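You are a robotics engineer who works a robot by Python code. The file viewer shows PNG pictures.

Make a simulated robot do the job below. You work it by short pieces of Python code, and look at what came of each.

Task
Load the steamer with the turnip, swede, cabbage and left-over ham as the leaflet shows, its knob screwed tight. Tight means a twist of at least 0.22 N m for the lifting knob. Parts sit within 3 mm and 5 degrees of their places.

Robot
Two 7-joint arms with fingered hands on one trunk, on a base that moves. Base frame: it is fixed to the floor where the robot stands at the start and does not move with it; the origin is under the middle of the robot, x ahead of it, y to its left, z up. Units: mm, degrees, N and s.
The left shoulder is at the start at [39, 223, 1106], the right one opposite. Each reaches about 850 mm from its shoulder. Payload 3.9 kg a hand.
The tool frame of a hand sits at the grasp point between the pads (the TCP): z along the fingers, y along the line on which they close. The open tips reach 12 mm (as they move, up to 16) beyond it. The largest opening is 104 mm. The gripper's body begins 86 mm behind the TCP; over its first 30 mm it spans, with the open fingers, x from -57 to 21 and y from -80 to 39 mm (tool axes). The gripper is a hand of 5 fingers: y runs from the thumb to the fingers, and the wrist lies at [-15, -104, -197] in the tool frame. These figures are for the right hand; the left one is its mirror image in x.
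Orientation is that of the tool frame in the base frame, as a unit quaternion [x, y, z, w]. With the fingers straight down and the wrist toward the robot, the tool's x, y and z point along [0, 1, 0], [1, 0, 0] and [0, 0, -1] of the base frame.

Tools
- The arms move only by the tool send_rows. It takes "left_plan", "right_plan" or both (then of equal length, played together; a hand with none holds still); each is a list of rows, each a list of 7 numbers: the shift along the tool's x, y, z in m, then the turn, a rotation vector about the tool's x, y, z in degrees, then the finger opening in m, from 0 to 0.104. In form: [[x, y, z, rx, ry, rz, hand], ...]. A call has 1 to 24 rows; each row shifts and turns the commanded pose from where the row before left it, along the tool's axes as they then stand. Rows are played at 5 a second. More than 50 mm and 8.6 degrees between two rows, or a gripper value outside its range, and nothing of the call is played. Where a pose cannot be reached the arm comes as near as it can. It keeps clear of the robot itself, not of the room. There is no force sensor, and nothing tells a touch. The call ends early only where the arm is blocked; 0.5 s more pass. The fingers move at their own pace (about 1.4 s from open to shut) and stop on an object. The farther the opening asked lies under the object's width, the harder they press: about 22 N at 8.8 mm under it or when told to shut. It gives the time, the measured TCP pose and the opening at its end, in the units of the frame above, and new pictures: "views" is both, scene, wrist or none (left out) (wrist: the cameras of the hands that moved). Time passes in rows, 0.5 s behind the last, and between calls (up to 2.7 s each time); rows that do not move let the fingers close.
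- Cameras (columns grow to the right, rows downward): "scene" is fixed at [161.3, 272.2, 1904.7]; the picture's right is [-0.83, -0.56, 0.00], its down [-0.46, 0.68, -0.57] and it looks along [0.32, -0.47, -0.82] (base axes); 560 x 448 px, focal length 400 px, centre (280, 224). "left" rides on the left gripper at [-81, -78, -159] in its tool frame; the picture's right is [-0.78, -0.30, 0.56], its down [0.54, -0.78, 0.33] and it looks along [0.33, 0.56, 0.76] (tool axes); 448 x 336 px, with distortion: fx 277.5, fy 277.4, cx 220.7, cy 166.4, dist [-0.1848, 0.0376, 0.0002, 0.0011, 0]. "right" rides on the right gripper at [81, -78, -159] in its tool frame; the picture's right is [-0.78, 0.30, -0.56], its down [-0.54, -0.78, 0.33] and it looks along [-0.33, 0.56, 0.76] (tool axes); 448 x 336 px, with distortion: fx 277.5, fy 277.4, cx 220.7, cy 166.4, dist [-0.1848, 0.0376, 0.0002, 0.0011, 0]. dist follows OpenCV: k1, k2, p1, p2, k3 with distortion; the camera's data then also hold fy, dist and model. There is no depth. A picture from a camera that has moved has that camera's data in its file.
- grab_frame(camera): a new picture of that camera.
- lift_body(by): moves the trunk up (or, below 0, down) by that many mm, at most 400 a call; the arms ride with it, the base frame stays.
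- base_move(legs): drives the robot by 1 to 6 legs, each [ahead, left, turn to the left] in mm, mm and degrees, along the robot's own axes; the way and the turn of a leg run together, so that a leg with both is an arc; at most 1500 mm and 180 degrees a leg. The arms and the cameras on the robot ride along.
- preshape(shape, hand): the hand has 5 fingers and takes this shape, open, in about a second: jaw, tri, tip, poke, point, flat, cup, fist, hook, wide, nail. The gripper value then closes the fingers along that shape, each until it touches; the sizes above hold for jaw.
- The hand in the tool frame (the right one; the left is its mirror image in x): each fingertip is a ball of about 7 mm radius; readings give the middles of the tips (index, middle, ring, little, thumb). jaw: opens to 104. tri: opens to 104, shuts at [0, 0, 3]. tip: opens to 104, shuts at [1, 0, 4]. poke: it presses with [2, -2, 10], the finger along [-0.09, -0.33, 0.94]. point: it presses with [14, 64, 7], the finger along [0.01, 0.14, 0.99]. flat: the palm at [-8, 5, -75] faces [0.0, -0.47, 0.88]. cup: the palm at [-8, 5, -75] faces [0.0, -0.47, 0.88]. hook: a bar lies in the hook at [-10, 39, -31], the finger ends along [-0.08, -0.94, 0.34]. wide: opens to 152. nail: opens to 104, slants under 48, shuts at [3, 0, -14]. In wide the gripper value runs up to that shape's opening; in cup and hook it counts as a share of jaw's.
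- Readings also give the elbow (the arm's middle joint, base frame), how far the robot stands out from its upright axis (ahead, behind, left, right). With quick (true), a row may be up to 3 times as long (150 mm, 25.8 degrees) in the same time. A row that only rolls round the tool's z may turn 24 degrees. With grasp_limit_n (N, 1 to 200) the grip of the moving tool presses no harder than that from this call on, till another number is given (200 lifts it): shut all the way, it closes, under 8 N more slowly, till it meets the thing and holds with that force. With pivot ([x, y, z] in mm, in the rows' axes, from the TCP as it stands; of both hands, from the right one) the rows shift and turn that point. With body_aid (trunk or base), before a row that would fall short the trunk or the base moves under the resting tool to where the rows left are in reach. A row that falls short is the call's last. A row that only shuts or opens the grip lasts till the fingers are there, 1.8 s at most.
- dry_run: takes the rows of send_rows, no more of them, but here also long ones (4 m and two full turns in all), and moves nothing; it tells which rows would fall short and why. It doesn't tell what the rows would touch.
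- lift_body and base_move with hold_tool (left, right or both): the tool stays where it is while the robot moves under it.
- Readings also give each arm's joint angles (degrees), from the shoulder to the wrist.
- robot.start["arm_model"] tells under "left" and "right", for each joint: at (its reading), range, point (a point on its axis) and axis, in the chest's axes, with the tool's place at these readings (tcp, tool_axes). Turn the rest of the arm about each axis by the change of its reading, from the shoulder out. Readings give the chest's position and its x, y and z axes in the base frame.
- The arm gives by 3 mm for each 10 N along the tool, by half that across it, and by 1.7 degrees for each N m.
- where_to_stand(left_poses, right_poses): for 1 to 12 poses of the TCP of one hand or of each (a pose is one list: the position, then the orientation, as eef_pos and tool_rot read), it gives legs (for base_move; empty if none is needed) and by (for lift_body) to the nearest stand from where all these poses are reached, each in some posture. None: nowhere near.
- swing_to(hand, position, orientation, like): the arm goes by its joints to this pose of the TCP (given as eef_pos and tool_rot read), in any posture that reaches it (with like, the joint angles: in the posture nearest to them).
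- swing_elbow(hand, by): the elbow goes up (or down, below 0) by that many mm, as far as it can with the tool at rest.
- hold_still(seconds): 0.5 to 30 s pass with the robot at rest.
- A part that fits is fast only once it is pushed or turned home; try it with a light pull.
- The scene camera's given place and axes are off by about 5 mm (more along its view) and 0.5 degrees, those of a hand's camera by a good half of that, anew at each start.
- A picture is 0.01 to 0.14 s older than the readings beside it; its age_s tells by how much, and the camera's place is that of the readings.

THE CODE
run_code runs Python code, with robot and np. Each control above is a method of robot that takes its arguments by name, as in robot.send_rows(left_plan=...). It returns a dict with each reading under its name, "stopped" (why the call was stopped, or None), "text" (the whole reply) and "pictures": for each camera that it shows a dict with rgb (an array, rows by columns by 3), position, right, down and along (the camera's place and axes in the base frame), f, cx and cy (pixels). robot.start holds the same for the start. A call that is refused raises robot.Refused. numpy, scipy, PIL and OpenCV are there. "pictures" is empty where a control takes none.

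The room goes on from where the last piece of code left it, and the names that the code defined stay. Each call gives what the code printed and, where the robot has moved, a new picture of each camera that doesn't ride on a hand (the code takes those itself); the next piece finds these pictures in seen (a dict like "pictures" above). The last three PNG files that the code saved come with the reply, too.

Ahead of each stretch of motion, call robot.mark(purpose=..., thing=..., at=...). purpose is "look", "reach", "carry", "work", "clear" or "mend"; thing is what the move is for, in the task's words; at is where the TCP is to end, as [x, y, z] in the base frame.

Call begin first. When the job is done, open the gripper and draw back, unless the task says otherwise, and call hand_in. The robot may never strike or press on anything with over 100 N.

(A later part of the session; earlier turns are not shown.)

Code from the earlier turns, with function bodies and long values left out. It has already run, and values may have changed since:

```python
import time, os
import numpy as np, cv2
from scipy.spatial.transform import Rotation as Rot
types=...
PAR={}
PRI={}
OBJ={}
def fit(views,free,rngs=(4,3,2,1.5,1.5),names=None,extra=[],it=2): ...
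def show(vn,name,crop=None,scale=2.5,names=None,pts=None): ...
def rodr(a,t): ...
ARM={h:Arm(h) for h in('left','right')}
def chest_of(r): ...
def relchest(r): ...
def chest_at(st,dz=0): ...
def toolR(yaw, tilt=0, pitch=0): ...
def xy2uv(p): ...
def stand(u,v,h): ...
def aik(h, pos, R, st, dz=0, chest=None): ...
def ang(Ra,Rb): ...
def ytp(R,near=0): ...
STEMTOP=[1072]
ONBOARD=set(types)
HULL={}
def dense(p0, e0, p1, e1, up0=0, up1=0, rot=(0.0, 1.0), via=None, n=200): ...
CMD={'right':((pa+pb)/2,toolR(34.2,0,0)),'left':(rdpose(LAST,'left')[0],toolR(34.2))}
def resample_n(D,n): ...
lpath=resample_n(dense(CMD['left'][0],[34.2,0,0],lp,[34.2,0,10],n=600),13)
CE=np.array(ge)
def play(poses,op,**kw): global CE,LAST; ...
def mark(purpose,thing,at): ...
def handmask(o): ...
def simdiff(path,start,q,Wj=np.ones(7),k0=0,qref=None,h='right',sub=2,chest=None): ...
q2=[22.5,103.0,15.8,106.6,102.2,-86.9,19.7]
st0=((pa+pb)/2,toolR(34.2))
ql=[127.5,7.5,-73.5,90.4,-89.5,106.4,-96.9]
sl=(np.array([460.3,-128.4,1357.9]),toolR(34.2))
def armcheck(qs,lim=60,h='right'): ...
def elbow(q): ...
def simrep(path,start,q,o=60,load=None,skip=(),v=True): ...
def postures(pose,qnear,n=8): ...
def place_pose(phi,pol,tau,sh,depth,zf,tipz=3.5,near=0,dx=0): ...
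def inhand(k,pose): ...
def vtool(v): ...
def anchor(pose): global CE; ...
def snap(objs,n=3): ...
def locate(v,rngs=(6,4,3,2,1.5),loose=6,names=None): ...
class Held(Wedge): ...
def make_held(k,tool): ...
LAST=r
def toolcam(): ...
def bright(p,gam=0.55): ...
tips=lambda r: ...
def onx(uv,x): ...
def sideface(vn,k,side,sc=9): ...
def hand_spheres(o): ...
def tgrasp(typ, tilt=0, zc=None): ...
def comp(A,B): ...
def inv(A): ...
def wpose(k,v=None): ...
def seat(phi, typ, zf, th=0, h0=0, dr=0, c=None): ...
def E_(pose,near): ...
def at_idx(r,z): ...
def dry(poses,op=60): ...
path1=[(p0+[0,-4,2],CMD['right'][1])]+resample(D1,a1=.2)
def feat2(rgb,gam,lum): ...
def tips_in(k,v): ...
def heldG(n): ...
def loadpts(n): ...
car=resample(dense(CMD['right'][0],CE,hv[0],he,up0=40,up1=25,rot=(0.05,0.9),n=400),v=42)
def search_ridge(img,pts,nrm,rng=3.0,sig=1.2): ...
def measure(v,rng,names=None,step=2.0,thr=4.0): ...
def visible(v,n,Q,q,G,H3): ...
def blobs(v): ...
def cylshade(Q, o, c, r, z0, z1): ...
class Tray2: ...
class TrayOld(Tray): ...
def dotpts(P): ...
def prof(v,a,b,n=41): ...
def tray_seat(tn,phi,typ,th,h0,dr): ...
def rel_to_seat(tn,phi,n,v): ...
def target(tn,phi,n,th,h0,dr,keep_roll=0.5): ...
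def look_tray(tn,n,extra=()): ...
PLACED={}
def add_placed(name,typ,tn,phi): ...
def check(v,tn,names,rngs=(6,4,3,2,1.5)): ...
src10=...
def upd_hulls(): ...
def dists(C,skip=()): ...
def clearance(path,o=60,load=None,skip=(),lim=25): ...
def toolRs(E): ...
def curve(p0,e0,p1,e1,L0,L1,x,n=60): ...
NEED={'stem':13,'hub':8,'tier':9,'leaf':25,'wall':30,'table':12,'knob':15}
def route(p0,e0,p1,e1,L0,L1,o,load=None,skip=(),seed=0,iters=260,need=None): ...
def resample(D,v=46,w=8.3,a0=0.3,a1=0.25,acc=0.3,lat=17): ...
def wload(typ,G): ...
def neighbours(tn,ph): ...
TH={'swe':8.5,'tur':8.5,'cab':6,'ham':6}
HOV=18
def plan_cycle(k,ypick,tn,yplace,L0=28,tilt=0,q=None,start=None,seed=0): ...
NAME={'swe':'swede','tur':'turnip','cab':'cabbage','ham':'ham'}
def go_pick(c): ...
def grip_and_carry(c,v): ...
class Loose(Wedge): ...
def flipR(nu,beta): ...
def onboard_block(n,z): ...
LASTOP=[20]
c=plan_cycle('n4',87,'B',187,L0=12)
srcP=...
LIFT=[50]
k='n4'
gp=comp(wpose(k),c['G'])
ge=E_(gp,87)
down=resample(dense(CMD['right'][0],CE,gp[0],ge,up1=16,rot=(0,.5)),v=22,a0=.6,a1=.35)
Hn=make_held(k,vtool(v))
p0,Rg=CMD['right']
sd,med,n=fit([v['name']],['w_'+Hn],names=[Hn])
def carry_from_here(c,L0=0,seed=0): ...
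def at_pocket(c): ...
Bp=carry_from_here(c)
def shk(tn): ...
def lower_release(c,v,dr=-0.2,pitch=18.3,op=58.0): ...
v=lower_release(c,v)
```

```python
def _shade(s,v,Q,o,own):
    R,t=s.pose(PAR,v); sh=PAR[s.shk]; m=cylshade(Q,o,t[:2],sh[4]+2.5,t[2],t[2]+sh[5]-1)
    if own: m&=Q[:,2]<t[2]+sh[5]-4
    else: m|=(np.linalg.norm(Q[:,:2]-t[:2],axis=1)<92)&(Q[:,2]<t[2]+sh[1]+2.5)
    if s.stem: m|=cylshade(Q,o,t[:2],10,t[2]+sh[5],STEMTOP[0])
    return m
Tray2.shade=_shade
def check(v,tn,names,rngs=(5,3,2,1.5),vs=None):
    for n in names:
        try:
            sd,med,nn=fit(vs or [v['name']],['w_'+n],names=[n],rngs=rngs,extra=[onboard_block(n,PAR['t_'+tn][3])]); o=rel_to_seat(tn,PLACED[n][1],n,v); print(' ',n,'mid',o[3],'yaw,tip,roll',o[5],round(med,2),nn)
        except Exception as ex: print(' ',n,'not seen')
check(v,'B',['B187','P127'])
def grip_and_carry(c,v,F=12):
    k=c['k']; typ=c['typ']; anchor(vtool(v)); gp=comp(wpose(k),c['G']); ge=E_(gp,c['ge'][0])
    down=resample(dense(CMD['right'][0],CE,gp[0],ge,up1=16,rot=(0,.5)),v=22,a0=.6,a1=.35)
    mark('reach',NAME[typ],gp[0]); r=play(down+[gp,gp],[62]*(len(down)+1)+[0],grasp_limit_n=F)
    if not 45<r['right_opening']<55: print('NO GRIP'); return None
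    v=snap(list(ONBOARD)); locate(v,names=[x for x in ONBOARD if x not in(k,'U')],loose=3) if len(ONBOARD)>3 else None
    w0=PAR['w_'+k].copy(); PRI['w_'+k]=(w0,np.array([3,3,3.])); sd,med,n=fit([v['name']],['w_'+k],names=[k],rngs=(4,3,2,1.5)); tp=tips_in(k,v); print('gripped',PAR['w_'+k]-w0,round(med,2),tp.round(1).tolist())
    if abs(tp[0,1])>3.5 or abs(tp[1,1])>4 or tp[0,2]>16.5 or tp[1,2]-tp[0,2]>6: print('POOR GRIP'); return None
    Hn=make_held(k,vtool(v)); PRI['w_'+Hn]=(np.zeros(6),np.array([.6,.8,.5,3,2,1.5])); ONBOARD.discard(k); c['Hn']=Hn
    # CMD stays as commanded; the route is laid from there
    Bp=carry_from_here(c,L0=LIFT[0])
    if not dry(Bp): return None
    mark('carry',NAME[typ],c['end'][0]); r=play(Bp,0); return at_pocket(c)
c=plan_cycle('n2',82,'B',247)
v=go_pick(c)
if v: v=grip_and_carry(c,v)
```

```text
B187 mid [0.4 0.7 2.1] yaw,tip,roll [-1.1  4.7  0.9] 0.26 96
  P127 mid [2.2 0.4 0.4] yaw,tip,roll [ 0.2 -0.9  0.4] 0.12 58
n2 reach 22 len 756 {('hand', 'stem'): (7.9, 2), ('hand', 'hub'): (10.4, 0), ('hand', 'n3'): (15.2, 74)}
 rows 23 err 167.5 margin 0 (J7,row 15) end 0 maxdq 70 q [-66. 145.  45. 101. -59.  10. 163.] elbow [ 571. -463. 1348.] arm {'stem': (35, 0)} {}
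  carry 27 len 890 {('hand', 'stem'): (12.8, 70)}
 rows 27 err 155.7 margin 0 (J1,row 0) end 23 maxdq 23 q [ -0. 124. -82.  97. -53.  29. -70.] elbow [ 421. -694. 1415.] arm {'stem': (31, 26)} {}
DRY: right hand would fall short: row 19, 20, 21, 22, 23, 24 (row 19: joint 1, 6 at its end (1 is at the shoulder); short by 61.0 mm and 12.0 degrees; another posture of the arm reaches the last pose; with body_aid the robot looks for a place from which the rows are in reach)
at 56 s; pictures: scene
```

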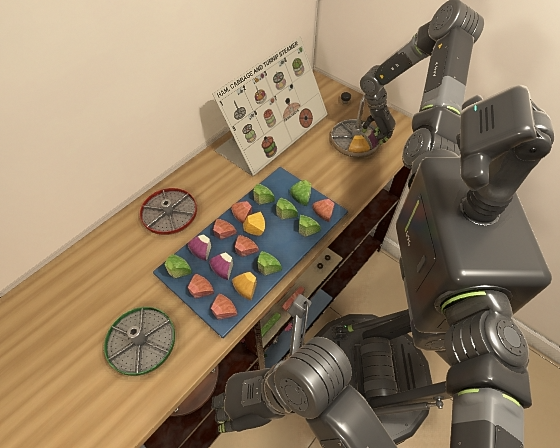

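```python
for k,y in (('n2',82),('m2',84),('f2',87)):
    print(k); postures(comp(wpose(k),tgrasp(types[k])),None,14)
for ph in (247,307,7,67):
    print(ph); postures(comp(tray_seat('B',ph,'swe',17,6,0)[0],tgrasp('swe')),None,10)
```

```text
n2
[ 54.  36. -69. 107.  50. -62.  20.] [ 546. -481. 1092.] 37
[ 39.  28. -48. 107.  44. -74.   8.] [ 498. -469. 1025.] 37
[ 28.  16. -31. 107.  35. -85.  -5.] [ 439. -438.  976.] 30
[ 22.   2. -17. 107.  24. -93. -20.] [ 375. -390.  951.] 22
[ 19. -13.  -5. 107.  11. -98. -35.] [ 314. -333.  953.] 10
[ 108.   22. -141.  107.   41.  -19.   78.] [ 567. -386. 1331.] 6
[  96.   32. -123.  107.   54.  -32.   51.] [ 585. -434. 1265.] 24
[  78.   38. -100.  107.   55.  -45.   36.] [ 581. -467. 1189.] 37
[ 59.  37. -75. 107.  52. -59.  23.] [ 555. -481. 1111.] 37
[  42.   30.  -53.  107. -134.   71. -169.] [ 512. -474. 1040.] 3
[  22.    2.  -17.  107. -156.   93.  160.] [ 375. -390.  951.] 8
[ 108.   22. -141.  107. -139.   19. -102.] [ 567. -386. 1331.] 6
[  96.   32. -123.  107. -126.   32. -129.] [ 585. -434. 1265.] 24
[  78.   38. -100.  107. -125.   45. -144.] [ 581. -467. 1189.] 28
[  59.   37.  -75.  107. -128.   59. -157.] [ 555. -481. 1111.] 15
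m2
[ 50.  35. -55.  91.  62. -63.  -6.] [ 539. -481. 1079.] 52
[ 42.  28. -40.  91.  54. -72. -13.] [ 509. -462. 1037.] 43
[ 36.  19. -26.  91.  46. -81. -20.] [ 475. -434. 1004.] 34
[ 32.   9. -14.  91.  36. -88. -29.] [ 440. -398.  983.] 27
[ 30.  -1.  -3.  91.  26. -94. -38.] [ 406. -356.  975.] 21
[ 31. -11.   8.  91.  15. -98. -48.] [ 374. -312.  981.] 12
[ 33. -21.  19.  91.   3. -99. -59.] [ 348. -268. 1000.] 2
[ 102.   31. -134.   91.   98.  -17.    6.] [ 582. -430. 1294.] 13
[  92.   37. -118.   91.   87.  -28.    7.] [ 586. -459. 1248.] 29
[ 80.  40. -99.  91.  79. -39.   5.] [ 582. -479. 1198.] 48
[ 66.  40. -79.  91.  71. -49.   1.] [ 569. -487. 1145.] 53
[ 54.  36. -61.  91.  64. -60.  -5.] [ 547. -484. 1095.] 53
[  42.   28.  -40.   91. -126.   72.  167.] [ 509. -462. 1037.] 5
[  36.   19.  -26.   91. -134.   81.  160.] [ 475. -434. 1004.] 12
[  32.    9.  -14.   91. -144.   88.  151.] [ 440. -398.  983.] 20
[  30.   -1.   -3.   91. -154.   94.  142.] [ 406. -356.  975.] 10
f2
[ 53.  29. -45.  68.  69. -67. -31.] [ 541. -447. 1083.] 48
[ 45.  18. -20.  68.  51. -79. -39.] [ 505. -406. 1040.] 36
[ 43.   4.   1.  68.  31. -89. -50.] [ 468. -350. 1022.] 26
[ 46.  -9.  22.  68.  11. -94. -63.] [ 436. -290. 1034.] 14
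[ 53. -20.  45.  68. -11. -94. -78.] [ 416. -236. 1072.] 3
[ 101.  -17.  142.   68.  -80.  -58. -113.] [ 470. -216. 1292.] 5
[  95.   31. -127.   68.  136.  -28.  -42.] [ 585. -431. 1261.] 20
[ 80.  37. -98.  68. 105. -41. -30.] [ 582. -459. 1198.] 49
[ 64.  35. -67.  68.  84. -56. -28.] [ 564. -463. 1131.] 58
[  51.   27.  -40.   68. -115.   69.  148.] [ 534. -440. 1073.] 24
[  44.   15.  -16.   68. -133.   82.  139.] [ 497. -396. 1034.] 31
[  43.    2.    5.   68. -153.   90.  128.] [ 461. -338. 1022.] 11
[ 99. -19. 137.  68. 104.  61.  68.] [ 463. -209. 1282.] 4
[  97.   30. -133.   68.  -36.   27.  133.] [ 583. -422. 1272.] 14
[  83.   36. -104.   68.  -70.   38.  149.] [ 584. -456. 1211.] 23
[ 67.  36. -73.  68. -93.  53. 152.] [ 569. -464. 1144.] 20
247
[  15.   30.   86.   96.  -32. -113.   43.] [ 418. -573.  984.] 2
[ 77.  36. 106.  96. -83. -65.  14.] [ 578. -498. 1186.] 41
[162.  56. 104.  96. 150. -21.  94.] [ 464. -663. 1407.] 8
[  39.   30.   95.   96.  124.   97. -154.] [ 502. -517. 1036.] 18
[ 103.   43.  110.   96.   77.   42. -164.] [ 575. -534. 1294.] 8
[ -54.   43.   70.   96. -133.  104.  -74.] [ 244. -760. 1109.] 11
[  8. 122. -84.  96. 116. -33. 117.] [ 406. -712. 1403.] 25
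[ 102.  131. -110.   96.   64.  -89.  117.] [ 245. -787. 1201.] 16
[ -36.  127.  -72.   96.   11.   19. -120.] [ 505. -625. 1393.] 20
[  62.  123. -102.   96.  -95.   63.  -56.] [ 297. -780. 1323.] 24
[ 140.  141. -109.   96. -146.  112.  -83.] [ 259. -732. 1061.] 3
307
[-29.  42.  71.  89.  33. -97.  34.] [ 300. -715. 1043.] 18
[ 40.  33.  93.  89. -38. -95. -25.] [ 509. -529. 1047.] 20
[112.  47. 112.  89. -90. -41. -52.] [ 564. -560. 1319.] 35
[-33.  43.  70.  89.  37. -95.  37.] [ 293. -726. 1055.] 20
[ 65.  36. 102.  89. 122.  79. 140.] [ 563. -506. 1136.] 32
[142.  55. 111.  89.  59.  20. 139.] [ 509. -628. 1382.] 28
[-64. 132. -68.  89. -94. -37. -52.] [ 557. -570. 1333.] 2
[ 48. 118. -96.  89.  93. -38.  64.] [ 341. -767. 1340.] 29
[ 142.  136. -110.   89.   41.  -93.   40.] [ 286. -736. 1068.] 11
[  -2.  120.  -78.   89.  -38.   15. -142.] [ 432. -701. 1394.] 27
[ 109.  127. -112.   89. -117.   73. -124.] [ 270. -784. 1182.] 20
7
[-26.  44.  67.  88.  51. -94. -18.] [ 318. -714. 1046.] 21
[  38.   31.   88.   88.  -21. -110.  -73.] [ 500. -525. 1036.] 5
[ 101.   41.  112.   88.  -80.  -66. -107.] [ 579. -523. 1287.] 35
[-54.  52.  65.  88.  71. -75.  -8.] [ 291. -768. 1133.] 12
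[ 38.  31.  88.  88. 159. 110. 107.] [ 500. -525. 1036.] 5
[101.  41. 112.  88. 100.  66.  73.] [ 579. -523. 1287.] 35
[ -40.   48.   65.   88. -118.   85.  168.] [ 300. -745. 1086.] 4
[ -16.  121.  -69.   88. -147.  -23.  -81.] [ 462. -676. 1393.] 17
[ 110.  123. -114.   88.   81.  -65.   -5.] [ 293. -783. 1184.] 24
[-48. 129. -65.  88.  75.  41.  74.] [ 531. -599. 1371.] 18
[ 57. 116. -97.  88. -68.  36. 171.] [ 342. -773. 1315.] 1
67
[ -27.   43.   64.   94.   66. -107.  -68.] [ 311. -711. 1041.] 8
[ 109.   39.  114.   94.  -97.  -72. -161.] [ 575. -514. 1319.] 11
[-60.  54.  64.  94.  89. -81. -62.] [ 288. -775. 1152.] 6
[ 81.  31. 105.  94. 106.  98.  21.] [ 583. -464. 1199.] 17
[140.  50. 117.  94.  54.  47.  30.] [ 517. -603. 1393.] 30
[ 153.  137. -116.   94.   66. -107.  -68.] [ 311. -711. 1041.] 8
[ 21. 117. -79.  94. 157. -36. -94.] [ 392. -735. 1373.] 7
[ 120.  126. -116.   94.   89.  -81.  -62.] [ 288. -775. 1152.] 21
[-45. 132. -63.  94.  59.  50.  28.] [ 528. -589. 1387.] 15
[ 45. 116. -89.  94. -44.  43. 101.] [ 357. -763. 1339.] 31
[ 135.  131. -117.   94. -100.   92.  117.] [ 291. -753. 1100.] 16
at 56 s; pictures: none, as the robot has not moved
```

```python
def jpath(q0,q1,n=25):
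    cp,cR=chest_of(LAST); qs=np.linspace(q0,q1,n); out=[]
    for q in qs: t,R,_,_=ARM['right'].fk(q); out.append((cR@t+cp,cR@R))
    return out,qs
def swing_options(q0,pose,o=62,load=None,skip=(),top=5,minm=12):
    Q,E,_,D=aik('right',*pose,None,chest=chest_of(LAST)); A=ARM['right']; m=np.minimum(Q-A.rg[:,0],A.rg[:,1]-Q).min(1); res=[]
    for q,mm in zip(Q[m>minm],m[m>minm]):
        path,qs=jpath(q0,q); Pp=np.array([p for p,R in path]); L=np.linalg.norm(np.diff(Pp,axis=0),axis=1).sum(); rot=sum(ang(a[1],b[1]) for a,b in zip(path,path[1:]))
        tilt=max(np.degrees(np.arccos(-R[2,2])) for p,R in path); res.append((np.abs(q-q0).max()+L/10+rot/2,q,mm,L,rot,tilt,Pp[:,2].min(),Pp[:,2].max(),path,qs))
    res.sort(key=lambda x:x[0])
    for r_ in res[:top]: print(r_[1].round(),'m %.0f len %.0f rot %.0f tilt %.0f z %.0f..%.0f'%r_[2:8],clearance(r_[8],o,load,skip,lim=40),armcheck(r_[9]))
    return res
q=np.array(LAST['right_joint angles']); p0,Rg=CMD['right']; gp=c['gp']
for P1,y1 in (([470,-720,1010],165),([500,-600,1020],140),([500,-500,1020],130)):
    D,cl=route(p0,CE,np.array(P1,float),[y1,0,10],28,0,62,iters=60); A=resample(D); qs=simrep(A,CMD['right'],q,62,skip=list(HULL)+['stem','hub','tier','table'])
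    res=swing_options(qs[-1],(gp[0]+[0,0,70],gp[1]),top=3)
print('rows back from the low-shoulder posture')
for qg in ([54,36,-69,107,50,-62,20],[78,38,-100,107,55,-45,36],[96,32,-123,107,54,-32,51]):
    simrep(c['B'],gp,qg,54,skip=list(HULL)+['stem','hub','tier','table'])
```

```text
rows 8 err 0.0 margin 8 (J2,row 6) end 9 maxdq 6 q [ -1. 138. -74. 112. -26.  55.  -6.] elbow [ 398. -650. 1479.] arm {'stem': (33, 0)} {}
[  94.   38. -106.  111.   66.  -45.   38.] m 33 len 781 rot 122 tilt 30 z 869..1010 {('hand', 'stem'): (32.5, 4), ('hand', 'tier'): (37.4, 3), ('hand', 'table'): (-45.0, 12), ('hand', 'f5'): (-9.6, 13), ('hand', 'U'): (-20.1, 14), ('hand', 'n3'): (10.3, 22), ('hand', 'n2'): (17.9, 21), ('hand', 'f3'): (12.7, 16), ('hand', 'm5b'): (-22.3, 12), ('hand', 'm6'): (-23.9, 9), ('hand', 'n6'): (14.4, 12), ('hand', 'f4b'): (4.2, 15), ('hand', 'm2'): (-5.4, 19), ('hand', 'n5'): (35.3, 12), ('hand', 'm3'): (-15.7, 19), ('hand', 'P127'): (32.2, 3)} {'stem': (39, 4)}
[  98.   37. -112.  111.   67.  -41.   40.] m 33 len 773 rot 122 tilt 29 z 868..1010 {('hand', 'stem'): (30.9, 4), ('hand', 'tier'): (36.6, 3), ('hand', 'table'): (-47.4, 12), ('hand', 'f5'): (-9.6, 12), ('hand', 'U'): (-21.7, 14), ('hand', 'n3'): (8.5, 22), ('hand', 'n2'): (18.8, 22), ('hand', 'f3'): (24.1, 15), ('hand', 'm5b'): (-25.2, 12), ('hand', 'm6'): (-30.7, 9), ('hand', 'n6'): (12.8, 12), ('hand', 'f4b'): (5.6, 15), ('hand', 'm2'): (-4.9, 19), ('hand', 'n5'): (27.4, 12), ('hand', 'm3'): (-16.8, 19), ('hand', 'P127'): (31.9, 3)} {'stem': (38, 4)}
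[ 103.   35. -118.  111.   67.  -37.   43.] m 29 len 765 rot 123 tilt 28 z 866..1010 {('hand', 'stem'): (29.4, 4), ('hand', 'tier'): (35.8, 3), ('hand', 'table'): (-49.6, 11), ('hand', 'f5'): (-2.4, 12), ('hand', 'U'): (-21.2, 14), ('hand', 'n3'): (4.7, 22), ('hand', 'n2'): (10.2, 20), ('hand', 'f3'): (26.2, 17), ('hand', 'm5b'): (-23.1, 14), ('hand', 'm6'): (-27.8, 9), ('hand', 'n6'): (12.4, 10), ('hand', 'f4b'): (9.3, 15), ('hand', 'm2'): (2.2, 19), ('hand', 'n5'): (19.0, 12), ('hand', 'm3'): (-20.5, 16), ('hand', 'P127'): (31.8, 3)} {'stem': (36, 4)}
 rows 10 err 0.0 margin 3 (J2,row 7) end 4 maxdq 7 q [ -8. 143. -58. 120.  -8.  50.  20.] elbow [ 414. -613. 1496.] arm {'stem': (35, 0)} {}
[ 83.  40. -94. 111.  64. -53.  33.] m 33 len 650 rot 108 tilt 25 z 908..1020 {('hand', 'table'): (-10.8, 14), ('hand', 'f5'): (-9.3, 11), ('hand', 'U'): (-19.7, 17), ('hand', 'n3'): (10.0, 22), ('hand', 'n2'): (20.8, 21), ('hand', 'f3'): (7.2, 16), ('hand', 'm5b'): (-3.5, 14), ('hand', 'm6'): (-5.6, 7), ('hand', 'n6'): (37.1, 12), ('hand', 'f4b'): (-4.8, 15), ('hand', 'm2'): (1.5, 20), ('hand', 'n5'): (34.3, 15), ('hand', 'm3'): (-2.3, 19)} {}
[  89.   39. -100.  111.   65.  -49.   35.] m 33 len 642 rot 109 tilt 24 z 908..1020 {('hand', 'table'): (-11.1, 13), ('hand', 'f5'): (-2.2, 13), ('hand', 'U'): (-19.0, 17), ('hand', 'n3'): (7.3, 22), ('hand', 'n2'): (21.9, 21), ('hand', 'f3'): (6.0, 16), ('hand', 'm5b'): (-6.7, 14), ('hand', 'm6'): (-7.2, 7), ('hand', 'n6'): (37.5, 12), ('hand', 'f4b'): (2.3, 15), ('hand', 'm2'): (1.7, 19), ('hand', 'n5'): (36.4, 15), ('hand', 'm3'): (-5.1, 17)} {}
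[  94.   38. -106.  111.   66.  -45.   38.] m 33 len 633 rot 110 tilt 23 z 908..1020 {('hand', 'table'): (-11.9, 13), ('hand', 'f5'): (2.1, 13), ('hand', 'U'): (-17.2, 14), ('hand', 'n3'): (5.6, 22), ('hand', 'n2'): (18.8, 22), ('hand', 'f3'): (20.0, 16), ('hand', 'm5b'): (-11.8, 13), ('hand', 'm6'): (-10.1, 7), ('hand', 'n6'): (34.1, 13), ('hand', 'f4b'): (12.3, 15), ('hand', 'm2'): (0.1, 19), ('hand', 'n5'): (38.4, 15), ('hand', 'm3'): (-4.9, 17)} {}
 rows 12 err 0.0 margin 0 (J2,row 9) end 1 maxdq 9 q [-12. 146. -42. 129.   0.  40.  37.] elbow [ 426. -586. 1503.] arm {'stem': (34, 0)} {}
[ 83.  40. -94. 111.  64. -53.  33.] m 33 len 555 rot 109 tilt 22 z 939..1020 {('hand', 'table'): (19.6, 15), ('hand', 'f5'): (2.0, 13), ('hand', 'U'): (-10.0, 17), ('hand', 'n3'): (7.4, 22), ('hand', 'n2'): (26.3, 22), ('hand', 'f3'): (20.0, 17), ('hand', 'm5b'): (4.5, 13), ('hand', 'm6'): (14.5, 9), ('hand', 'f4b'): (16.7, 14), ('hand', 'm2'): (9.9, 19), ('hand', 'm3'): (9.5, 19)} {}
[ 78.  40. -88. 111.  62. -56.  30.] m 33 len 563 rot 108 tilt 23 z 937..1020 {('hand', 'table'): (19.3, 15), ('hand', 'f5'): (-6.3, 13), ('hand', 'U'): (-11.5, 17), ('hand', 'n3'): (9.8, 22), ('hand', 'n2'): (25.1, 21), ('hand', 'f3'): (14.9, 17), ('hand', 'm5b'): (9.6, 13), ('hand', 'm6'): (17.6, 10), ('hand', 'f4b'): (14.0, 14), ('hand', 'm2'): (11.5, 20), ('hand', 'm3'): (10.5, 19)} {}
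[  89.   39. -100.  111.   65.  -49.   35.] m 33 len 546 rot 110 tilt 22 z 940..1020 {('hand', 'table'): (20.3, 15), ('hand', 'f5'): (6.5, 12), ('hand', 'U'): (-7.4, 17), ('hand', 'n3'): (6.9, 22), ('hand', 'n2'): (23.1, 22), ('hand', 'f3'): (23.0, 16), ('hand', 'm5b'): (-0.8, 13), ('hand', 'm6'): (9.1, 9), ('hand', 'f4b'): (18.4, 13), ('hand', 'm2'): (13.1, 19), ('hand', 'm3'): (10.4, 19)} {}
rows back from the low-shoulder posture
 rows 27 err 952.4 margin 0 (J1,row 25) end 3 maxdq 215 q [ -62.  109.  144.  118.   62.  109. -165.] elbow [ 511. -659. 1319.] arm {} {}
 rows 27 err 1085.8 margin 0 (J1,row 18) end 1 maxdq 230 q [ 167.  146. -113.   85.  158.   95. -107.] elbow [ 328. -655.  992.] arm {'table': (33, 23), 'stem': (-35, 26)} {}
 rows 27 err 613.7 margin 0 (J6,row 18) end 0 maxdq 103 q [  49.   75. -131.  136.   32. -115. -115.] elbow [ 489. -684. 1174.] arm {'table': (57, 25)} {}
at 56 s; pictures: none, as the robot has not moved
```

```python
CH=relchest(LAST); print(CH[0],xy2uv(LAST['robot x, y, heading']))
def fam(pose,S_):
    Q,E,Wd,D=aik('right',*pose,S_); A=ARM['right']
    k=(Q[:,1]>95)&(E[:,2]>1230)&(np.abs(Q[:,2])<140) if len(Q) else []
    if not np.any(k): return -1
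    m=np.minimum(Q-A.rg[:,0],A.rg[:,1]-Q)[k][:,[0,1,2,3,5]].min(1); return m.max()
picks={k:comp(wpose(k),tgrasp(types[k])) for k in sorted(ONBOARD) if k!='U'}
places=[comp(seat(ph,'swe',zf,17,h,0),tgrasp('swe')) for zf,h in ((896,6),(1017,60)) for ph in (7,67,127,187,247,307)]
res=[]
for u in (40,80,120,150):
  for vv in (-340,-270,-200,-130):
    for hd in (55,70,85,100):
        S_=stand(u,vv,hd); a=[fam(p,S_) for p in picks.values()]; b=[fam(p,S_) for p in places]
        res.append((np.exp(-np.array(a+b)/6).sum(),u,vv,hd,np.round(a).astype(int),np.round(b).astype(int)))
res.sort(key=lambda x:x[0]); print(list(picks))
for r_ in res[:12]: print(round(r_[0],2),*r_[1:])
```

```text
[ -26.86   -1.55 1247.9 ] [ 154.18 -271.09]
['f1', 'f2', 'f3', 'f4b', 'f5', 'm1', 'm2', 'm3', 'm5b', 'm6', 'n1', 'n2', 'n3', 'n5', 'n6']
4.03 80 -340 100 [-1 35 39 31 28 -1 31 38 24 24  2 18 30  6 20] [21 27 30 27 21 18 23 13 13 27 24 20]
4.2 40 -340 100 [-1 39 40 35 31 -1 32 39 25 23  0 25 35 13 20] [15 25 28 26 19 13 19 13 13 26 22 17]
4.45 40 -270 85 [-1 47 21 31 36 -1 41 31 31 37 -1 23 30 11 27] [21 28 27 36 31 21 25  9  7 23 34 28]
4.82 80 -270 85 [-1 44 28 28 34 -1 33 31 24 36 -1 16 24  4 20] [33 27 29 39 34 30 23  7  9 25 35 33]
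5.22 80 -200 70 [-1 48 10 34 38 -1 34 14 25 29 -1 16 13  5 23] [35 28 10 16 35 34 21 13 11 12 34 34]
5.72 150 -340 100 [-1 32 37 27 25  2 23 33 13 22  3  8 22 -1 -1] [24 27 31 27 22 20 23 13 16 28 24 22]
5.74 120 -340 100 [-1 33 38 29 26 -1 28 37 18 24  3 12 25  0 -1] [23 28 30 28 22 20 23 12 15 28 24 22]
5.8 120 -270 85 [-1 42 31 25 32 -1 26 28 17 29 -1 10 19 -1 15] [36 26 31 40 34 33 20  6 10 27 36 34]
5.87 150 -200 85 [ 6 32 34 27 24  7 15 20  9 22  5 -1  8 -1 -1] [19 27 30 26 19 14 21 12 14 27 21 18]
6.11 150 -270 85 [-1 39 32 24 28 -1 21 24 11 24 -1  6 16 -1 11] [37 27 32 37 35 33 20  7 11 28 36 34]
6.14 120 -130 55 [-1 15  5 42 36 -1 22  7 21 26 -1 12  4  1 23] [24 35 37 27 18 34 24 24 22 19 19 25]
6.31 120 -200 85 [ 4 33 37 28 25  7 21 25 14 24  6  4 11 -1 -1] [11 26 29 25 17 -1 19 11 13 27 20 14]
at 56 s; pictures: none, as the robot has not moved
```

```python
src11=r'''
class Fast:
    def __init__(s,A):
        s.A=A; s.K=[np.array([[0,-a[2],a[1]],[a[2],0,-a[0]],[-a[1],a[0],0]]) for a in A.a]; s.K=np.array(s.K); s.K2=s.K@s.K
    def fk(s,q):
        A=s.A; t=np.radians(q-A.q0); Ri=np.eye(3)+np.sin(t)[:,None,None]*s.K+(1-np.cos(t))[:,None,None]*s.K2; ti=A.p-np.einsum('nij,nj->ni',Ri,A.p)
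        R=np.eye(3); p=np.zeros(3); Rs=np.empty((7,3,3)); ps=np.empty((7,3))
        for i in range(7): Rs[i]=R; ps[i]=p; p=p+R@ti[i]; R=R@Ri[i]
        return R@A.t+p,R@A.R,np.einsum('nij,nj->ni',Rs,A.p)+ps,np.einsum('nij,nj->ni',Rs,A.a)
FK={h:Fast(ARM[h]) for h in ARM}
POL=dict(W=np.ones(7),k0=0.02,kl=0.,z=15.,km=0.)
def rvec(M):
    w=np.array([M[2,1]-M[1,2],M[0,2]-M[2,0],M[1,0]-M[0,1]])/2; s_=np.sqrt(w@w); return w*(np.arctan2(s_,(M[0,0]+M[1,1]+M[2,2]-1)/2)/s_) if s_>1e-9 else w
def simdiff(path,start,q,h='right',chest=None,pol=None,**kw):
    pol=pol or POL; A=ARM[h]; F=FK[h]; cp,cR=chest or chest_of(LAST); q=np.array(q,float); out=[]; prev=start; lo,hi=A.rg.T; I6=np.eye(6)*20; I7=np.eye(7)
    for p,R in path:
        dv=rvec(prev[1].T@R); nv=np.linalg.norm(dv)
        for f in (.5,1.):
            pp=cR.T@(prev[0]*(1-f)+p*f-cp); RR=cR.T@(prev[1]@rodr(dv/nv,nv*f) if nv>1e-9 else R)
            for it in range(2):
                t,Rc,Pp,Ax=F.fk(q); e=np.concatenate([pp-t,200*rvec(RR@Rc.T)]); d=t-Pp
                J=np.array([Ax[:,1]*d[:,2]-Ax[:,2]*d[:,1],Ax[:,2]*d[:,0]-Ax[:,0]*d[:,2],Ax[:,0]*d[:,1]-Ax[:,1]*d[:,0],*(200*Ax.T)]); Wv=pol['W'].copy()
                for _ in range(3):
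                    Jw=J*Wv; Ji=Wv[:,None]*np.linalg.solve(Jw@Jw.T+I6,Jw).T; dq=np.degrees(Ji@e)
                    if it==0: dq+=(I7-Ji@J)@((Wv>.01)*(pol['k0']*(A.q0-q)+pol['km']*((lo+hi)/2-q)+pol['kl']*(np.maximum(0,lo+pol['z']-q)-np.maximum(0,q-hi+pol['z']))))
                    blk=((q+dq>hi)|(q+dq<lo))&(Wv>.01)
                    if not blk.any(): break
                    Wv[blk]=1e-3
                m=np.abs(dq).max()
                q=np.clip(q+dq*min(1,25/(m+1e-9)),lo,hi)
        out.append(q.copy()); prev=(p,R)
    return np.array(out)
'''
open('fast.py','w').write(src11); exec(src11)
def st_from(path,q):
    cp,cR=chest_of(LAST); t,R,_,_=ARM['right'].fk(np.array(q)); return cR@t+cp,cR@R
DATA=[]
def adddata(path,q0,q1,h='right',start=None): DATA.append((path,start or st_from(path,q0),np.array(q0),np.array(q1),h))
adddata(Bp,[-44.5,142.9,7.7,133.5,-18.1,-11.2,120.5],[26.5,124.0,-87.9,103.3,-60.2,53.1,-8.6])
adddata(car,[-39.2,139.1,-21.9,103.3,27.2,27.1,62.6],[-2.6,131.2,-72.2,106.1,-11.3,45.1,19.8])
adddata(path1,[16.6,61,-29.3,119.9,18.6,-107,64.7],[-39.6,140.5,-24.7,103.5,45.5,33.1,47.7])
adddata(lpath,ql,[113.7,71.7,-84.2,119.9,-89.6,92.8,-132.2],'left',sl)
adddata(resample_n(dense(st0[0],[34.2,0,0],np.array([664.89,-451.82,983.76]),[-7.18,24,0],up1=50,n=600),13),q2,[22.7,61.6,-25.5,123.8,23.4,-115.2,60.3],start=st0)
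qa=[-54.6,146.5,10.7,110.5,-22.2,7.2,122.6]; sa=st_from(None,qa)
adddata(resample(dense(sa[0],[89.8,0,11.5],np.array([630,-772,941.]),[6.6,0,19.6],up0=110,up1=50,rot=(.1,.95))),qa,[4.0,119.4,-73.5,88.6,-10.2,22.7,133.7])
qa=[4.0,119.4,-73.5,88.6,-10.2,22.7,133.7]; sa=st_from(None,qa)
adddata(resample(dense(sa[0],[6.6,0,19.6],np.array([503,-254,946.]),[86.8,0,1.4],up0=50,up1=50,rot=(.05,.95))),qa,[-49.2,143.3,8.5,132.1,-20.8,-14.1,122.1])
def polerr(pol): return np.array([np.abs(simdiff(p,s_,q0,h=h,pol=pol)[-1]-q1).max() for p,s_,q0,q1,h in DATA])
def mk(x): return dict(W=np.exp(np.r_[x[:6],0]),k0=abs(x[6])*.05,kl=abs(x[7])*.3,z=15*np.exp(x[8]*.5),km=abs(x[9])*.05)
t0=time.time(); x=np.zeros(10); x[6]=.3; e=polerr(mk(x)); print(e,time.time()-t0); cb=np.log(e+2).sum(); rs=np.random.RandomState(0)
while time.time()-t0<70:
    y=x+rs.randn(10)*.45*(rs.rand(10)<.35); e=polerr(mk(y)); cy=np.log(e+2).sum()+.15*(y[:6]**2).sum()
    if cy<cb: x,cb=y,cy
POL=mk(x); print(POL,polerr(POL))
```

```text
[25.38 12.86 93.65  8.9   1.24 39.76 43.19] 0.1802229881286621
{'W': array([1.22, 2.01, 1.25, 0.67, 1.75, 2.63, 1.  ]), 'k0': np.float64(0.015298545046978557), 'kl': np.float64(0.39043993612586503), 'z': np.float64(18.401679854405163), 'km': np.float64(0.0007821710898090848)} [ 0.21  4.56  2.09  1.15  1.43 46.3  39.56]
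at 56 s; pictures: none, as the robot has not moved
```

```python
def quickpath(p0,e0,p1,e1,h=60):
    n=int(max(np.linalg.norm(p1-p0)/42+4,abs(e1[0]-e0[0])/8+3)); Pp,E=curve(p0,e0,p1,e1,0,0,np.array([110,110,0,0,h,0,0,h,.08,.92]),n+1)
    return list(zip(Pp,toolRs(E)))[1:]
def simleg(q,a,b,chest):
    path=quickpath(a[0],a[1],b[0],b[1]); qs=simdiff(path,(a[0],toolR(*a[1])),q,chest=chest); cp,cR=chest; A=ARM['right']; err=0; ez=1e9
    for q_,p in zip(qs,path):
        t,R,Pp,_=FK['right'].fk(q_); err=max(err,np.linalg.norm(cR@t+cp-p[0])+200*np.linalg.norm(rvec((cR@R).T@p[1])))
    m=np.minimum(qs-A.rg[:,0],A.rg[:,1]-qs); el=cR@FK['right'].fk(qs[-1])[2][3]+cp
    return qs[-1],err,m.min(),el,len(path)
SEQ=[('n2',247,896),('m2',307,896),('f2',67,896),('m6',67,953),('f5',7,953),('m5b',127,953),('n5',307,953),('n3',187,953),('f1',247,953),('f4b',7,1017),('n6',67,1017),('f3',127,1017),('m3',307,1017),('m1',187,1017),('n1',247,1017)]
def simstand(S_,verbose=False):
    chest=chest_at(S_); cur=comp(seat(187,'swe',896,17,6,0),tgrasp('swe')); a=(cur[0],E_(cur,187))
    Q,E,_,_=aik('right',*cur,S_)
    if not len(Q): return None
    q=Q[np.abs(Q-LAST['right_joint angles']).max(1).argmin()]; out=[]
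    for k,ph,zf in SEQ:
        gp=picks[k]; pl=comp(seat(ph,types[k],zf,17,6,0),tgrasp(types[k])); bst=None
        for y in (a[1][0]-90,a[1][0]+90):
            b=(gp[0],E_(gp,y))
            if bst and abs(b[1][0]-yb)<1: continue
            yb=b[1][0]; q1,e1,m1,el1,n1=simleg(q,a,b,chest)
            if e1>3:
                bst=bst or (1e3,None); continue
            for y2 in sorted({round(E_(pl,b[1][0]+d)[0]) for d in (-60,60)}):
                d_=(pl[0],E_(pl,y2)); q2_,e2,m2,el2,n2=simleg(q1,b,d_,chest); cst=(n1+n2)+(500 if e2>3 else 0)+30*np.exp(-min(m1,m2)/4)
                if bst is None or cst<bst[0]: bst=(cst,q2_,d_,round(b[1][0]),y2,round(min(m1,m2)),round(min(el1[2],el2[2])),q1)
        if bst[0]<400: q,a=bst[1],bst[2]; out.append(bst[5]); 
        else: out.append(-1)
        if verbose: print(k,ph,'fail' if bst[0]>400 else (bst[3:7],bst[7].round(),q.round()))
    return out
t0=time.time(); print([s_[0] for s_ in SEQ]); RES={}
for u,vv,hd in [(u,vv,hd) for u in (100,150) for vv in (-280,-200,-130) for hd in (55,70,85,100)]:
    o=simstand(stand(u,vv,hd)); RES[u,vv,hd]=o; print(u,vv,hd,o)
    if time.time()-t0>150: break
```

```text
['n2', 'm2', 'f2', 'm6', 'f5', 'm5b', 'n5', 'n3', 'f1', 'f4b', 'n6', 'f3', 'm3', 'm1', 'n1']
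100 -280 55 [0, 3, -1, 5, -1, -1, -1, -1, -1, 3, -1, -1, -1, -1, -1]
100 -280 70 [0, 1, 5, 9, -1, 5, -1, -1, -1, 4, 0, 1, -1, -1, -1]
100 -280 85 [-1, -1, 0, -1, -1, -1, -1, -1, -1, 0, -1, -1, -1, -1, -1]
100 -280 100 [-1, -1, 0, -1, -1, -1, -1, -1, -1, -1, -1, -1, -1, -1, -1]
100 -200 55 [2, 5, 4, 12, -1, -1, -1, -1, -1, 7, 2, -1, -1, -1, -1]
100 -200 70 [0, 1, 3, 10, -1, 0, -1, -1, -1, 0, 0, 0, -1, -1, -1]
100 -200 85 [-1, -1, 2, -1, -1, -1, -1, -1, -1, -1, -1, -1, -1, -1, -1]
100 -200 100 None
100 -130 55 [3, 6, 9, 16, -1, 11, 0, -1, -1, 1, 0, -1, -1, -1, -1]
100 -130 70 [2, -1, -1, 0, -1, 4, -1, -1, -1, -1, 0, 5, -1, -1, -1]
100 -130 85 None
100 -130 100 None
150 -280 55 [0, 0, -1, 0, -1, -1, -1, -1, -1, 0, 0, -1, -1, -1, -1]
150 -280 70 [0, -1, 0, 6, -1, 0, -1, -1, -1, -1, 1, -1, -1, -1, -1]
150 -280 85 [-1, -1, -1, -1, -1, -1, -1, -1, -1, 1, -1, -1, -1, -1, -1]
150 -280 100 [-1, -1, -1, -1, -1, -1, -1, -1, -1, -1, -1, -1, -1, -1, -1]
150 -200 55 [2, 0, 1, 1, -1, 0, -1, -1, -1, 0, -1, -1, -1, -1, -1]
150 -200 70 [-1, 0, 0, 11, 0, -1, -1, -1, -1, 1, 0, -1, -1, -1, -1]
150 -200 85 [-1, -1, -1, -1, -1, 1, -1, -1, -1, -1, -1, -1, -1, -1, -1]
150 -200 100 None
150 -130 55 [1, 3, 8, 13, 3, 1, -1, -1, -1, 4, 4, 4, 0, -1, -1]
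150 -130 70 [-1, -1, -1, 0, -1, 0, -1, -1, -1, 0, 0, 0, -1, -1, -1]
150 -130 85 [-1, -1, -1, -1, -1, 6, -1, -1, -1, -1, -1, 7, -1, 0, -1]
150 -130 100 None
at 56 s; pictures: none, as the robot has not moved
```

```python
def fams(pose,S_):
    Q,E,Wd,D=aik('right',*pose,S_); A=ARM['right']
    if not len(Q): return 'none D=%.0f'%D
    m=np.minimum(Q-A.rg[:,0],A.rg[:,1]-Q).min(1); out=[]
    key=[(q[1]>90,q[2]>0 if q[1]<90 else 0,q[5]>0) for q in Q]
    for kk in sorted(set(key)):
        i=max([j for j in range(len(Q)) if key[j]==kk],key=lambda j:m[j])
        if m[i]>6: out.append('%s z%d m%d'%(' '.join('%d'%x for x in Q[i]),E[i,2],m[i]))
    return ' | '.join(out)
for S_ in (LAST['robot x, y, heading'],stand(140,-150,55)):
    print(S_)
    for k in ('n6','m6','n5','m5b','f5','f4b','n3','m3','f3','n2','f2','n1','m1','f1'): print(k,fams(picks[k],S_))
    for ph in (7,67,127,187,247,307): print(ph,fams(comp(seat(ph,'cab',953,17,6,0),tgrasp('cab')),S_))
```

```text
[122.5, -286.8, 34.0]
n6 -39 36 34 137 71 -75 -35 z1042 m6 | -39 36 34 137 -108 75 144 z1042 m6 | -44 138 -34 137 -75 -37 155 z1408 m6 | -44 138 -34 137 104 37 -24 z1408 m6
m6 -23 45 29 120 76 -80 -41 z1038 m23 | -23 45 29 120 -103 80 138 z1038 m23 | -3 107 -39 120 130 -15 -60 z1333 m23 | -26 121 -29 120 35 12 41 z1386 m23
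n5 91 43 -119 122 90 -97 -155 z1245 m16 | 96 40 -125 122 -87 93 24 z1265 m21
m5b 87 50 -111 105 90 -102 -165 z1231 m6 | 97 46 -125 105 -84 94 13 z1269 m20
f5 97 44 -126 87 -86 94 -6 z1268 m20
f4b 78 67 -100 97 89 -34 -11 z1217 m46 | 20 31 0 97 -127 85 149 z993 m22 | 20 28 3 97 49 -88 -32 z984 m26 | 20 28 3 97 -130 88 147 z984 m24 | -59 140 8 97 -134 -10 -117 z1361 m6 | -59 140 8 97 45 10 62 z1361 m6
n3 88 15 -112 86 102 -100 -160 z1233 m11 | 94 12 -121 86 -70 93 17 z1265 m21
m3 95 13 -127 72 -72 94 0 z1266 m19
f3 92 11 -131 52 106 -94 159 z1250 m12 | 91 13 -126 52 -77 96 -19 z1242 m18
n2 54 35 -69 106 50 -61 20 z1092 m37 | 87 35 -111 106 -124 38 -137 z1227 m34
f2 73 36 -85 68 95 -46 -28 z1170 m59 | 44 14 -15 68 -133 81 139 z1034 m30 | 42 4 1 68 31 -88 -49 z1022 m26 | 42 4 1 68 -148 88 130 z1022 m15
n1 none D=653
m1 none D=686
f1 none D=723
7 109 38 102 90 -86 -69 -104 z1324 m44 | 109 38 102 90 93 69 75 z1324 m44 | 62 120 -89 90 107 -48 -6 z1318 m26 | 17 123 -76 90 -28 28 147 z1408 m23
67 142 41 110 96 -127 -54 -147 z1428 m24 | 120 36 106 96 73 71 22 z1373 m40 | 66 121 -89 96 118 -60 -66 z1311 m25 | 66 121 -89 96 -61 60 113 z1311 m25
127 104 30 101 103 -110 -82 138 z1312 m32 | 113 32 103 103 62 74 -37 z1348 m40 | 67 125 -90 103 115 -76 -121 z1316 m21 | 67 125 -90 103 -64 76 58 z1316 m21
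187 92 32 98 104 -107 -74 74 z1258 m39 | 92 32 98 104 72 74 -105 z1258 m39 | 5 132 -79 104 140 -47 157 z1454 m14 | 52 129 -89 104 -73 74 -2 z1365 m17
247 84 36 97 98 -89 -69 12 z1223 m45 | 141 44 101 98 30 27 -137 z1418 m28 | 49 128 -90 98 93 -63 119 z1371 m18 | 49 128 -90 98 -86 63 -60 z1371 m18
307 93 39 98 91 -78 -66 -47 z1260 m48 | 111 41 101 91 88 51 131 z1329 m40 | 54 124 -89 91 93 -49 59 z1347 m22 | 54 124 -89 91 -86 49 -120 z1347 m22
[np.float64(122.11957772953623), np.float64(-164.88422827899507), 48.5]
n6 -46 6 76 126 86 -98 -69 z1025 m16 | 95 47 118 126 92 95 -23 z1257 m17 | -45 123 -77 126 -99 -67 158 z1360 m13 | -45 123 -77 126 80 67 -21 z1360 m17
m6 -44 24 71 111 86 -95 -67 z1036 m19 | 115 47 113 111 83 79 -5 z1330 m32 | 15 123 -95 111 -147 -35 -153 z1405 m16 | 1 122 -89 111 46 40 15 z1409 m24
n5 none D=231
m5b 104 -5 131 125 -123 -25 70 z1317 m15 | 104 -5 131 125 56 25 -109 z1317 m15 | -36 127 -19 125 -84 57 8 z1394 m18
f5 99 0 124 108 -132 -34 74 z1293 m22 | 99 0 124 108 47 34 -105 z1293 m22 | -44 137 -22 108 111 -48 164 z1401 m7 | -30 110 -11 108 -90 77 -9 z1336 m35
f4b -27 44 41 107 75 -76 -38 z1043 m36 | -23 41 42 107 -107 80 140 z1028 m31 | 54 105 -89 107 121 -23 -48 z1287 m36 | 14 108 -61 107 -23 15 103 z1334 m36
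n3 93 53 -121 122 95 -94 -148 z1251 m20 | 93 53 -121 122 -84 94 31 z1251 m20
m3 96 58 -125 109 -88 96 12 z1259 m18
f3 99 58 -128 93 -91 94 -6 z1265 m18 | 102 -14 133 93 -151 -47 102 z1303 m8 | 104 -11 137 93 22 45 -72 z1317 m9
n2 -5 56 -10 133 48 -65 10 z1066 m10 | 86 78 -118 133 -139 38 -135 z1234 m10 | -7 39 0 133 46 -79 -2 z995 m10 | -4 17 11 133 -141 95 159 z936 m10 | -51 133 3 133 -9 -26 116 z1371 m10
f2 74 79 -95 96 103 -36 -31 z1224 m47 | 91 78 -116 96 -71 32 146 z1242 m25 | 9 51 0 96 71 -74 -33 z1049 m40 | 11 40 10 96 -117 84 142 z1010 m29 | -52 130 -2 96 -144 -18 -115 z1364 m13 | -51 127 0 96 20 16 75 z1355 m14
n1 90 25 -116 83 109 -96 -155 z1242 m16 | 93 24 -121 83 -66 93 23 z1257 m21
m1 93 27 -124 71 -70 96 6 z1255 m18
f1 95 23 -136 53 113 -93 164 z1261 m7 | 91 26 -125 53 -74 97 -13 z1244 m17 | 94 -13 134 53 -155 -78 127 z1260 m8 | 94 -13 134 53 24 78 -52 z1260 m9
7 127 80 74 56 -88 -77 -98 z1274 m37 | 127 80 74 56 91 77 81 z1274 m37 | -29 101 -119 56 -97 -72 -97 z1294 m27 | -29 101 -119 56 82 72 82 z1294 m27
67 154 71 65 67 -115 -80 -155 z1330 m15 | 137 73 73 67 72 85 22 z1308 m29 | 6 114 -122 67 -138 -68 -146 z1369 m24 | -25 108 -114 67 64 79 24 z1330 m32
127 130 71 76 75 -121 -82 139 z1306 m32 | 130 71 76 75 58 82 -40 z1306 m32 | -32 109 -111 75 -129 -77 143 z1332 m28 | -32 109 -111 75 50 77 -36 z1332 m33
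187 118 76 80 74 -119 -70 77 z1280 m44 | 118 76 80 74 60 70 -102 z1280 m44 | -30 106 -117 74 -134 -62 84 z1320 m29 | -30 106 -117 74 45 62 -95 z1320 m29
247 110 82 83 64 -104 -61 17 z1259 m53 | 154 79 52 64 61 53 -158 z1296 m13 | -37 99 -119 64 -113 -56 20 z1284 m27 | 46 128 -128 64 -38 45 -107 z1372 m18
307 105 84 87 54 -86 -66 -40 z1252 m48 | 128 84 69 54 88 63 139 z1263 m32 | -33 96 -124 54 -95 -61 -40 z1273 m22 | -33 96 -124 54 84 61 139 z1273 m22
at 56 s; pictures: none, as the robot has not moved
```

```python
def options(q,a,keys,pockets,zf,chest=None,show_=True):
    chest=chest or chest_of(LAST); out=[]
    for k in keys:
        gp=picks[k]; y0=E_(gp,a[1][0])[0]
        for y in (y0,y0+360*(1 if y0<a[1][0] else -1)):
            if abs(y-a[1][0])>300: continue
            b=(gp[0],E_(gp,y)); q1,e1,m1,el1,n1=simleg(q,a,b,chest)
            if e1>3: continue
            for ph in pockets:
                pl=comp(seat(ph,types[k],zf,17,6,0),tgrasp(types[k])); z0=E_(pl,y)[0]
                for y2 in (z0,z0+360*(1 if z0<y else -1)):
                    if abs(y2-y)>300: continue
                    d_=(pl[0],E_(pl,y2)); q2_,e2,m2,el2,n2=simleg(q1,b,d_,chest)
                    if e2<3:
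                        out.append((k,round(y),ph,round(y2),n1,n2,round(m1),round(m2),q1,q2_,el1[2],el2[2],d_))
                        if show_: print(*out[-1][:8],q1.round(),q2_.round(),round(el1[2]),round(el2[2]))
    return out
np.set_printoptions(precision=1,linewidth=200)
a=(CMD['right'][0],CE.copy()); print('present',CE); o=options(np.array(LAST['right_joint angles']),a,['n2','m2','f2'],[247,307,67,7],896)
Q,E,_,_=aik('right',*CMD['right'],None,chest=chest_of(LAST))
for tgt in ([60,125,-97,101,-80,70,-5],[90,130,-105,101,-95,88,-10]):
    q=Q[np.abs(Q-tgt).max(1).argmin()]; print('from',q.round(),E[np.abs(Q-tgt).max(1).argmin()]); o=options(q,a,['n2','m2','f2'],[247,307,67,7],896)
```

```text
present [187.1   1.1  18.8]
from [  59.  124. -100.  102.  -77.   70.   -2.] [ 299.  -777.7 1332.3]
m2 84 247 247 20 23 10 9 [  34.   15.  -21.   91. -138.   84.  157.] [ 17. 121. -87.  96. -71.  37. -60.] 995 1395
m2 84 307 307 20 30 10 1 [  34.   15.  -21.   91. -138.   84.  157.] [  23.  118.  -87.   89.  -71.   25. -120.] 995 1375
m2 84 67 67 20 19 10 2 [  34.   15.  -21.   91. -138.   84.  157.] [ -36.   46.   63.   94. -107.  100.  115.] 995 1069
m2 84 7 7 20 20 10 0 [  34.   15.  -21.   91. -138.   84.  157.] [ -11.   39.   70.   88. -143.  103.  152.] 995 1011
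f2 87 247 247 21 23 21 9 [  49.   25.  -34.   68. -119.   72.  146.] [ 18. 121. -88.  96. -72.  38. -59.] 1063 1394
f2 87 307 307 21 30 21 1 [  49.   25.  -34.   68. -119.   72.  146.] [  24.  118.  -87.   89.  -73.   26. -120.] 1063 1373
f2 87 67 67 21 19 21 13 [  49.   25.  -34.   68. -119.   72.  146.] [ 20. 117. -78.  94. -21.  36.  84.] 1063 1375
f2 87 7 7 21 20 21 0 [  49.   25.  -34.   68. -119.   72.  146.] [ -11.   39.   70.   88. -143.  104.  152.] 1063 1010
from [  95.  130. -109.  102.  -95.   94.    0.] [ 247.3 -790.1 1225.4]
n2 80 307 307 20 31 0 0 [  21.   -0.  -16.  107. -158.   94.  158.] [  22.  118.  -87.   89.  -70.   25. -121.] 949 1375
n2 80 67 67 20 19 0 0 [  21.   -0.  -16.  107. -158.   94.  158.] [ -37.   46.   63.   94. -106.   99.  115.] 949 1072
m2 84 247 247 20 23 1 8 [  40.   26.  -36.   91. -128.   74.  165.] [ 17. 121. -87.  96. -72.  37. -59.] 1028 1395
m2 84 307 307 20 30 1 0 [  40.   26.  -36.   91. -128.   74.  165.] [  23.  118.  -87.   89.  -71.   25. -120.] 1028 1375
m2 84 67 67 20 19 1 4 [  40.   26.  -36.   91. -128.   74.  165.] [ -36.   46.   63.   94. -107.   99.  115.] 1028 1069
m2 84 7 7 20 20 1 0 [  40.   26.  -36.   91. -128.   74.  165.] [ -11.   39.   70.   88. -143.  103.  152.] 1028 1011
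m2 444 247 247 35 27 0 0 [  96.   35. -124.   91.  -90.   23. -172.] [ 32. 121. -93.  96. -80.  45. -56.] 1267 1378
m2 444 307 307 35 21 0 0 [  96.   35. -124.   91.  -90.   23. -172.] [  43.  118.  -94.   89.  -84.   35. -116.] 1267 1348
f2 87 247 247 21 23 17 13 [  59.   33.  -58.   68. -102.   60.  151.] [ 21. 121. -89.  96. -74.  39. -59.] 1112 1391
f2 87 307 307 21 30 17 1 [  59.   33.  -58.   68. -102.   60.  151.] [  24.  118.  -87.   89.  -73.   26. -120.] 1112 1373
f2 87 67 67 21 19 17 10 [  59.   33.  -58.   68. -102.   60.  151.] [ 26. 117. -81.  94. -29.  38.  89.] 1112 1366
f2 87 7 7 21 20 17 0 [  59.   33.  -58.   68. -102.   60.  151.] [ -10.   39.   70.   88. -143.  104.  152.] 1112 1010
at 56 s; pictures: none, as the robot has not moved
```

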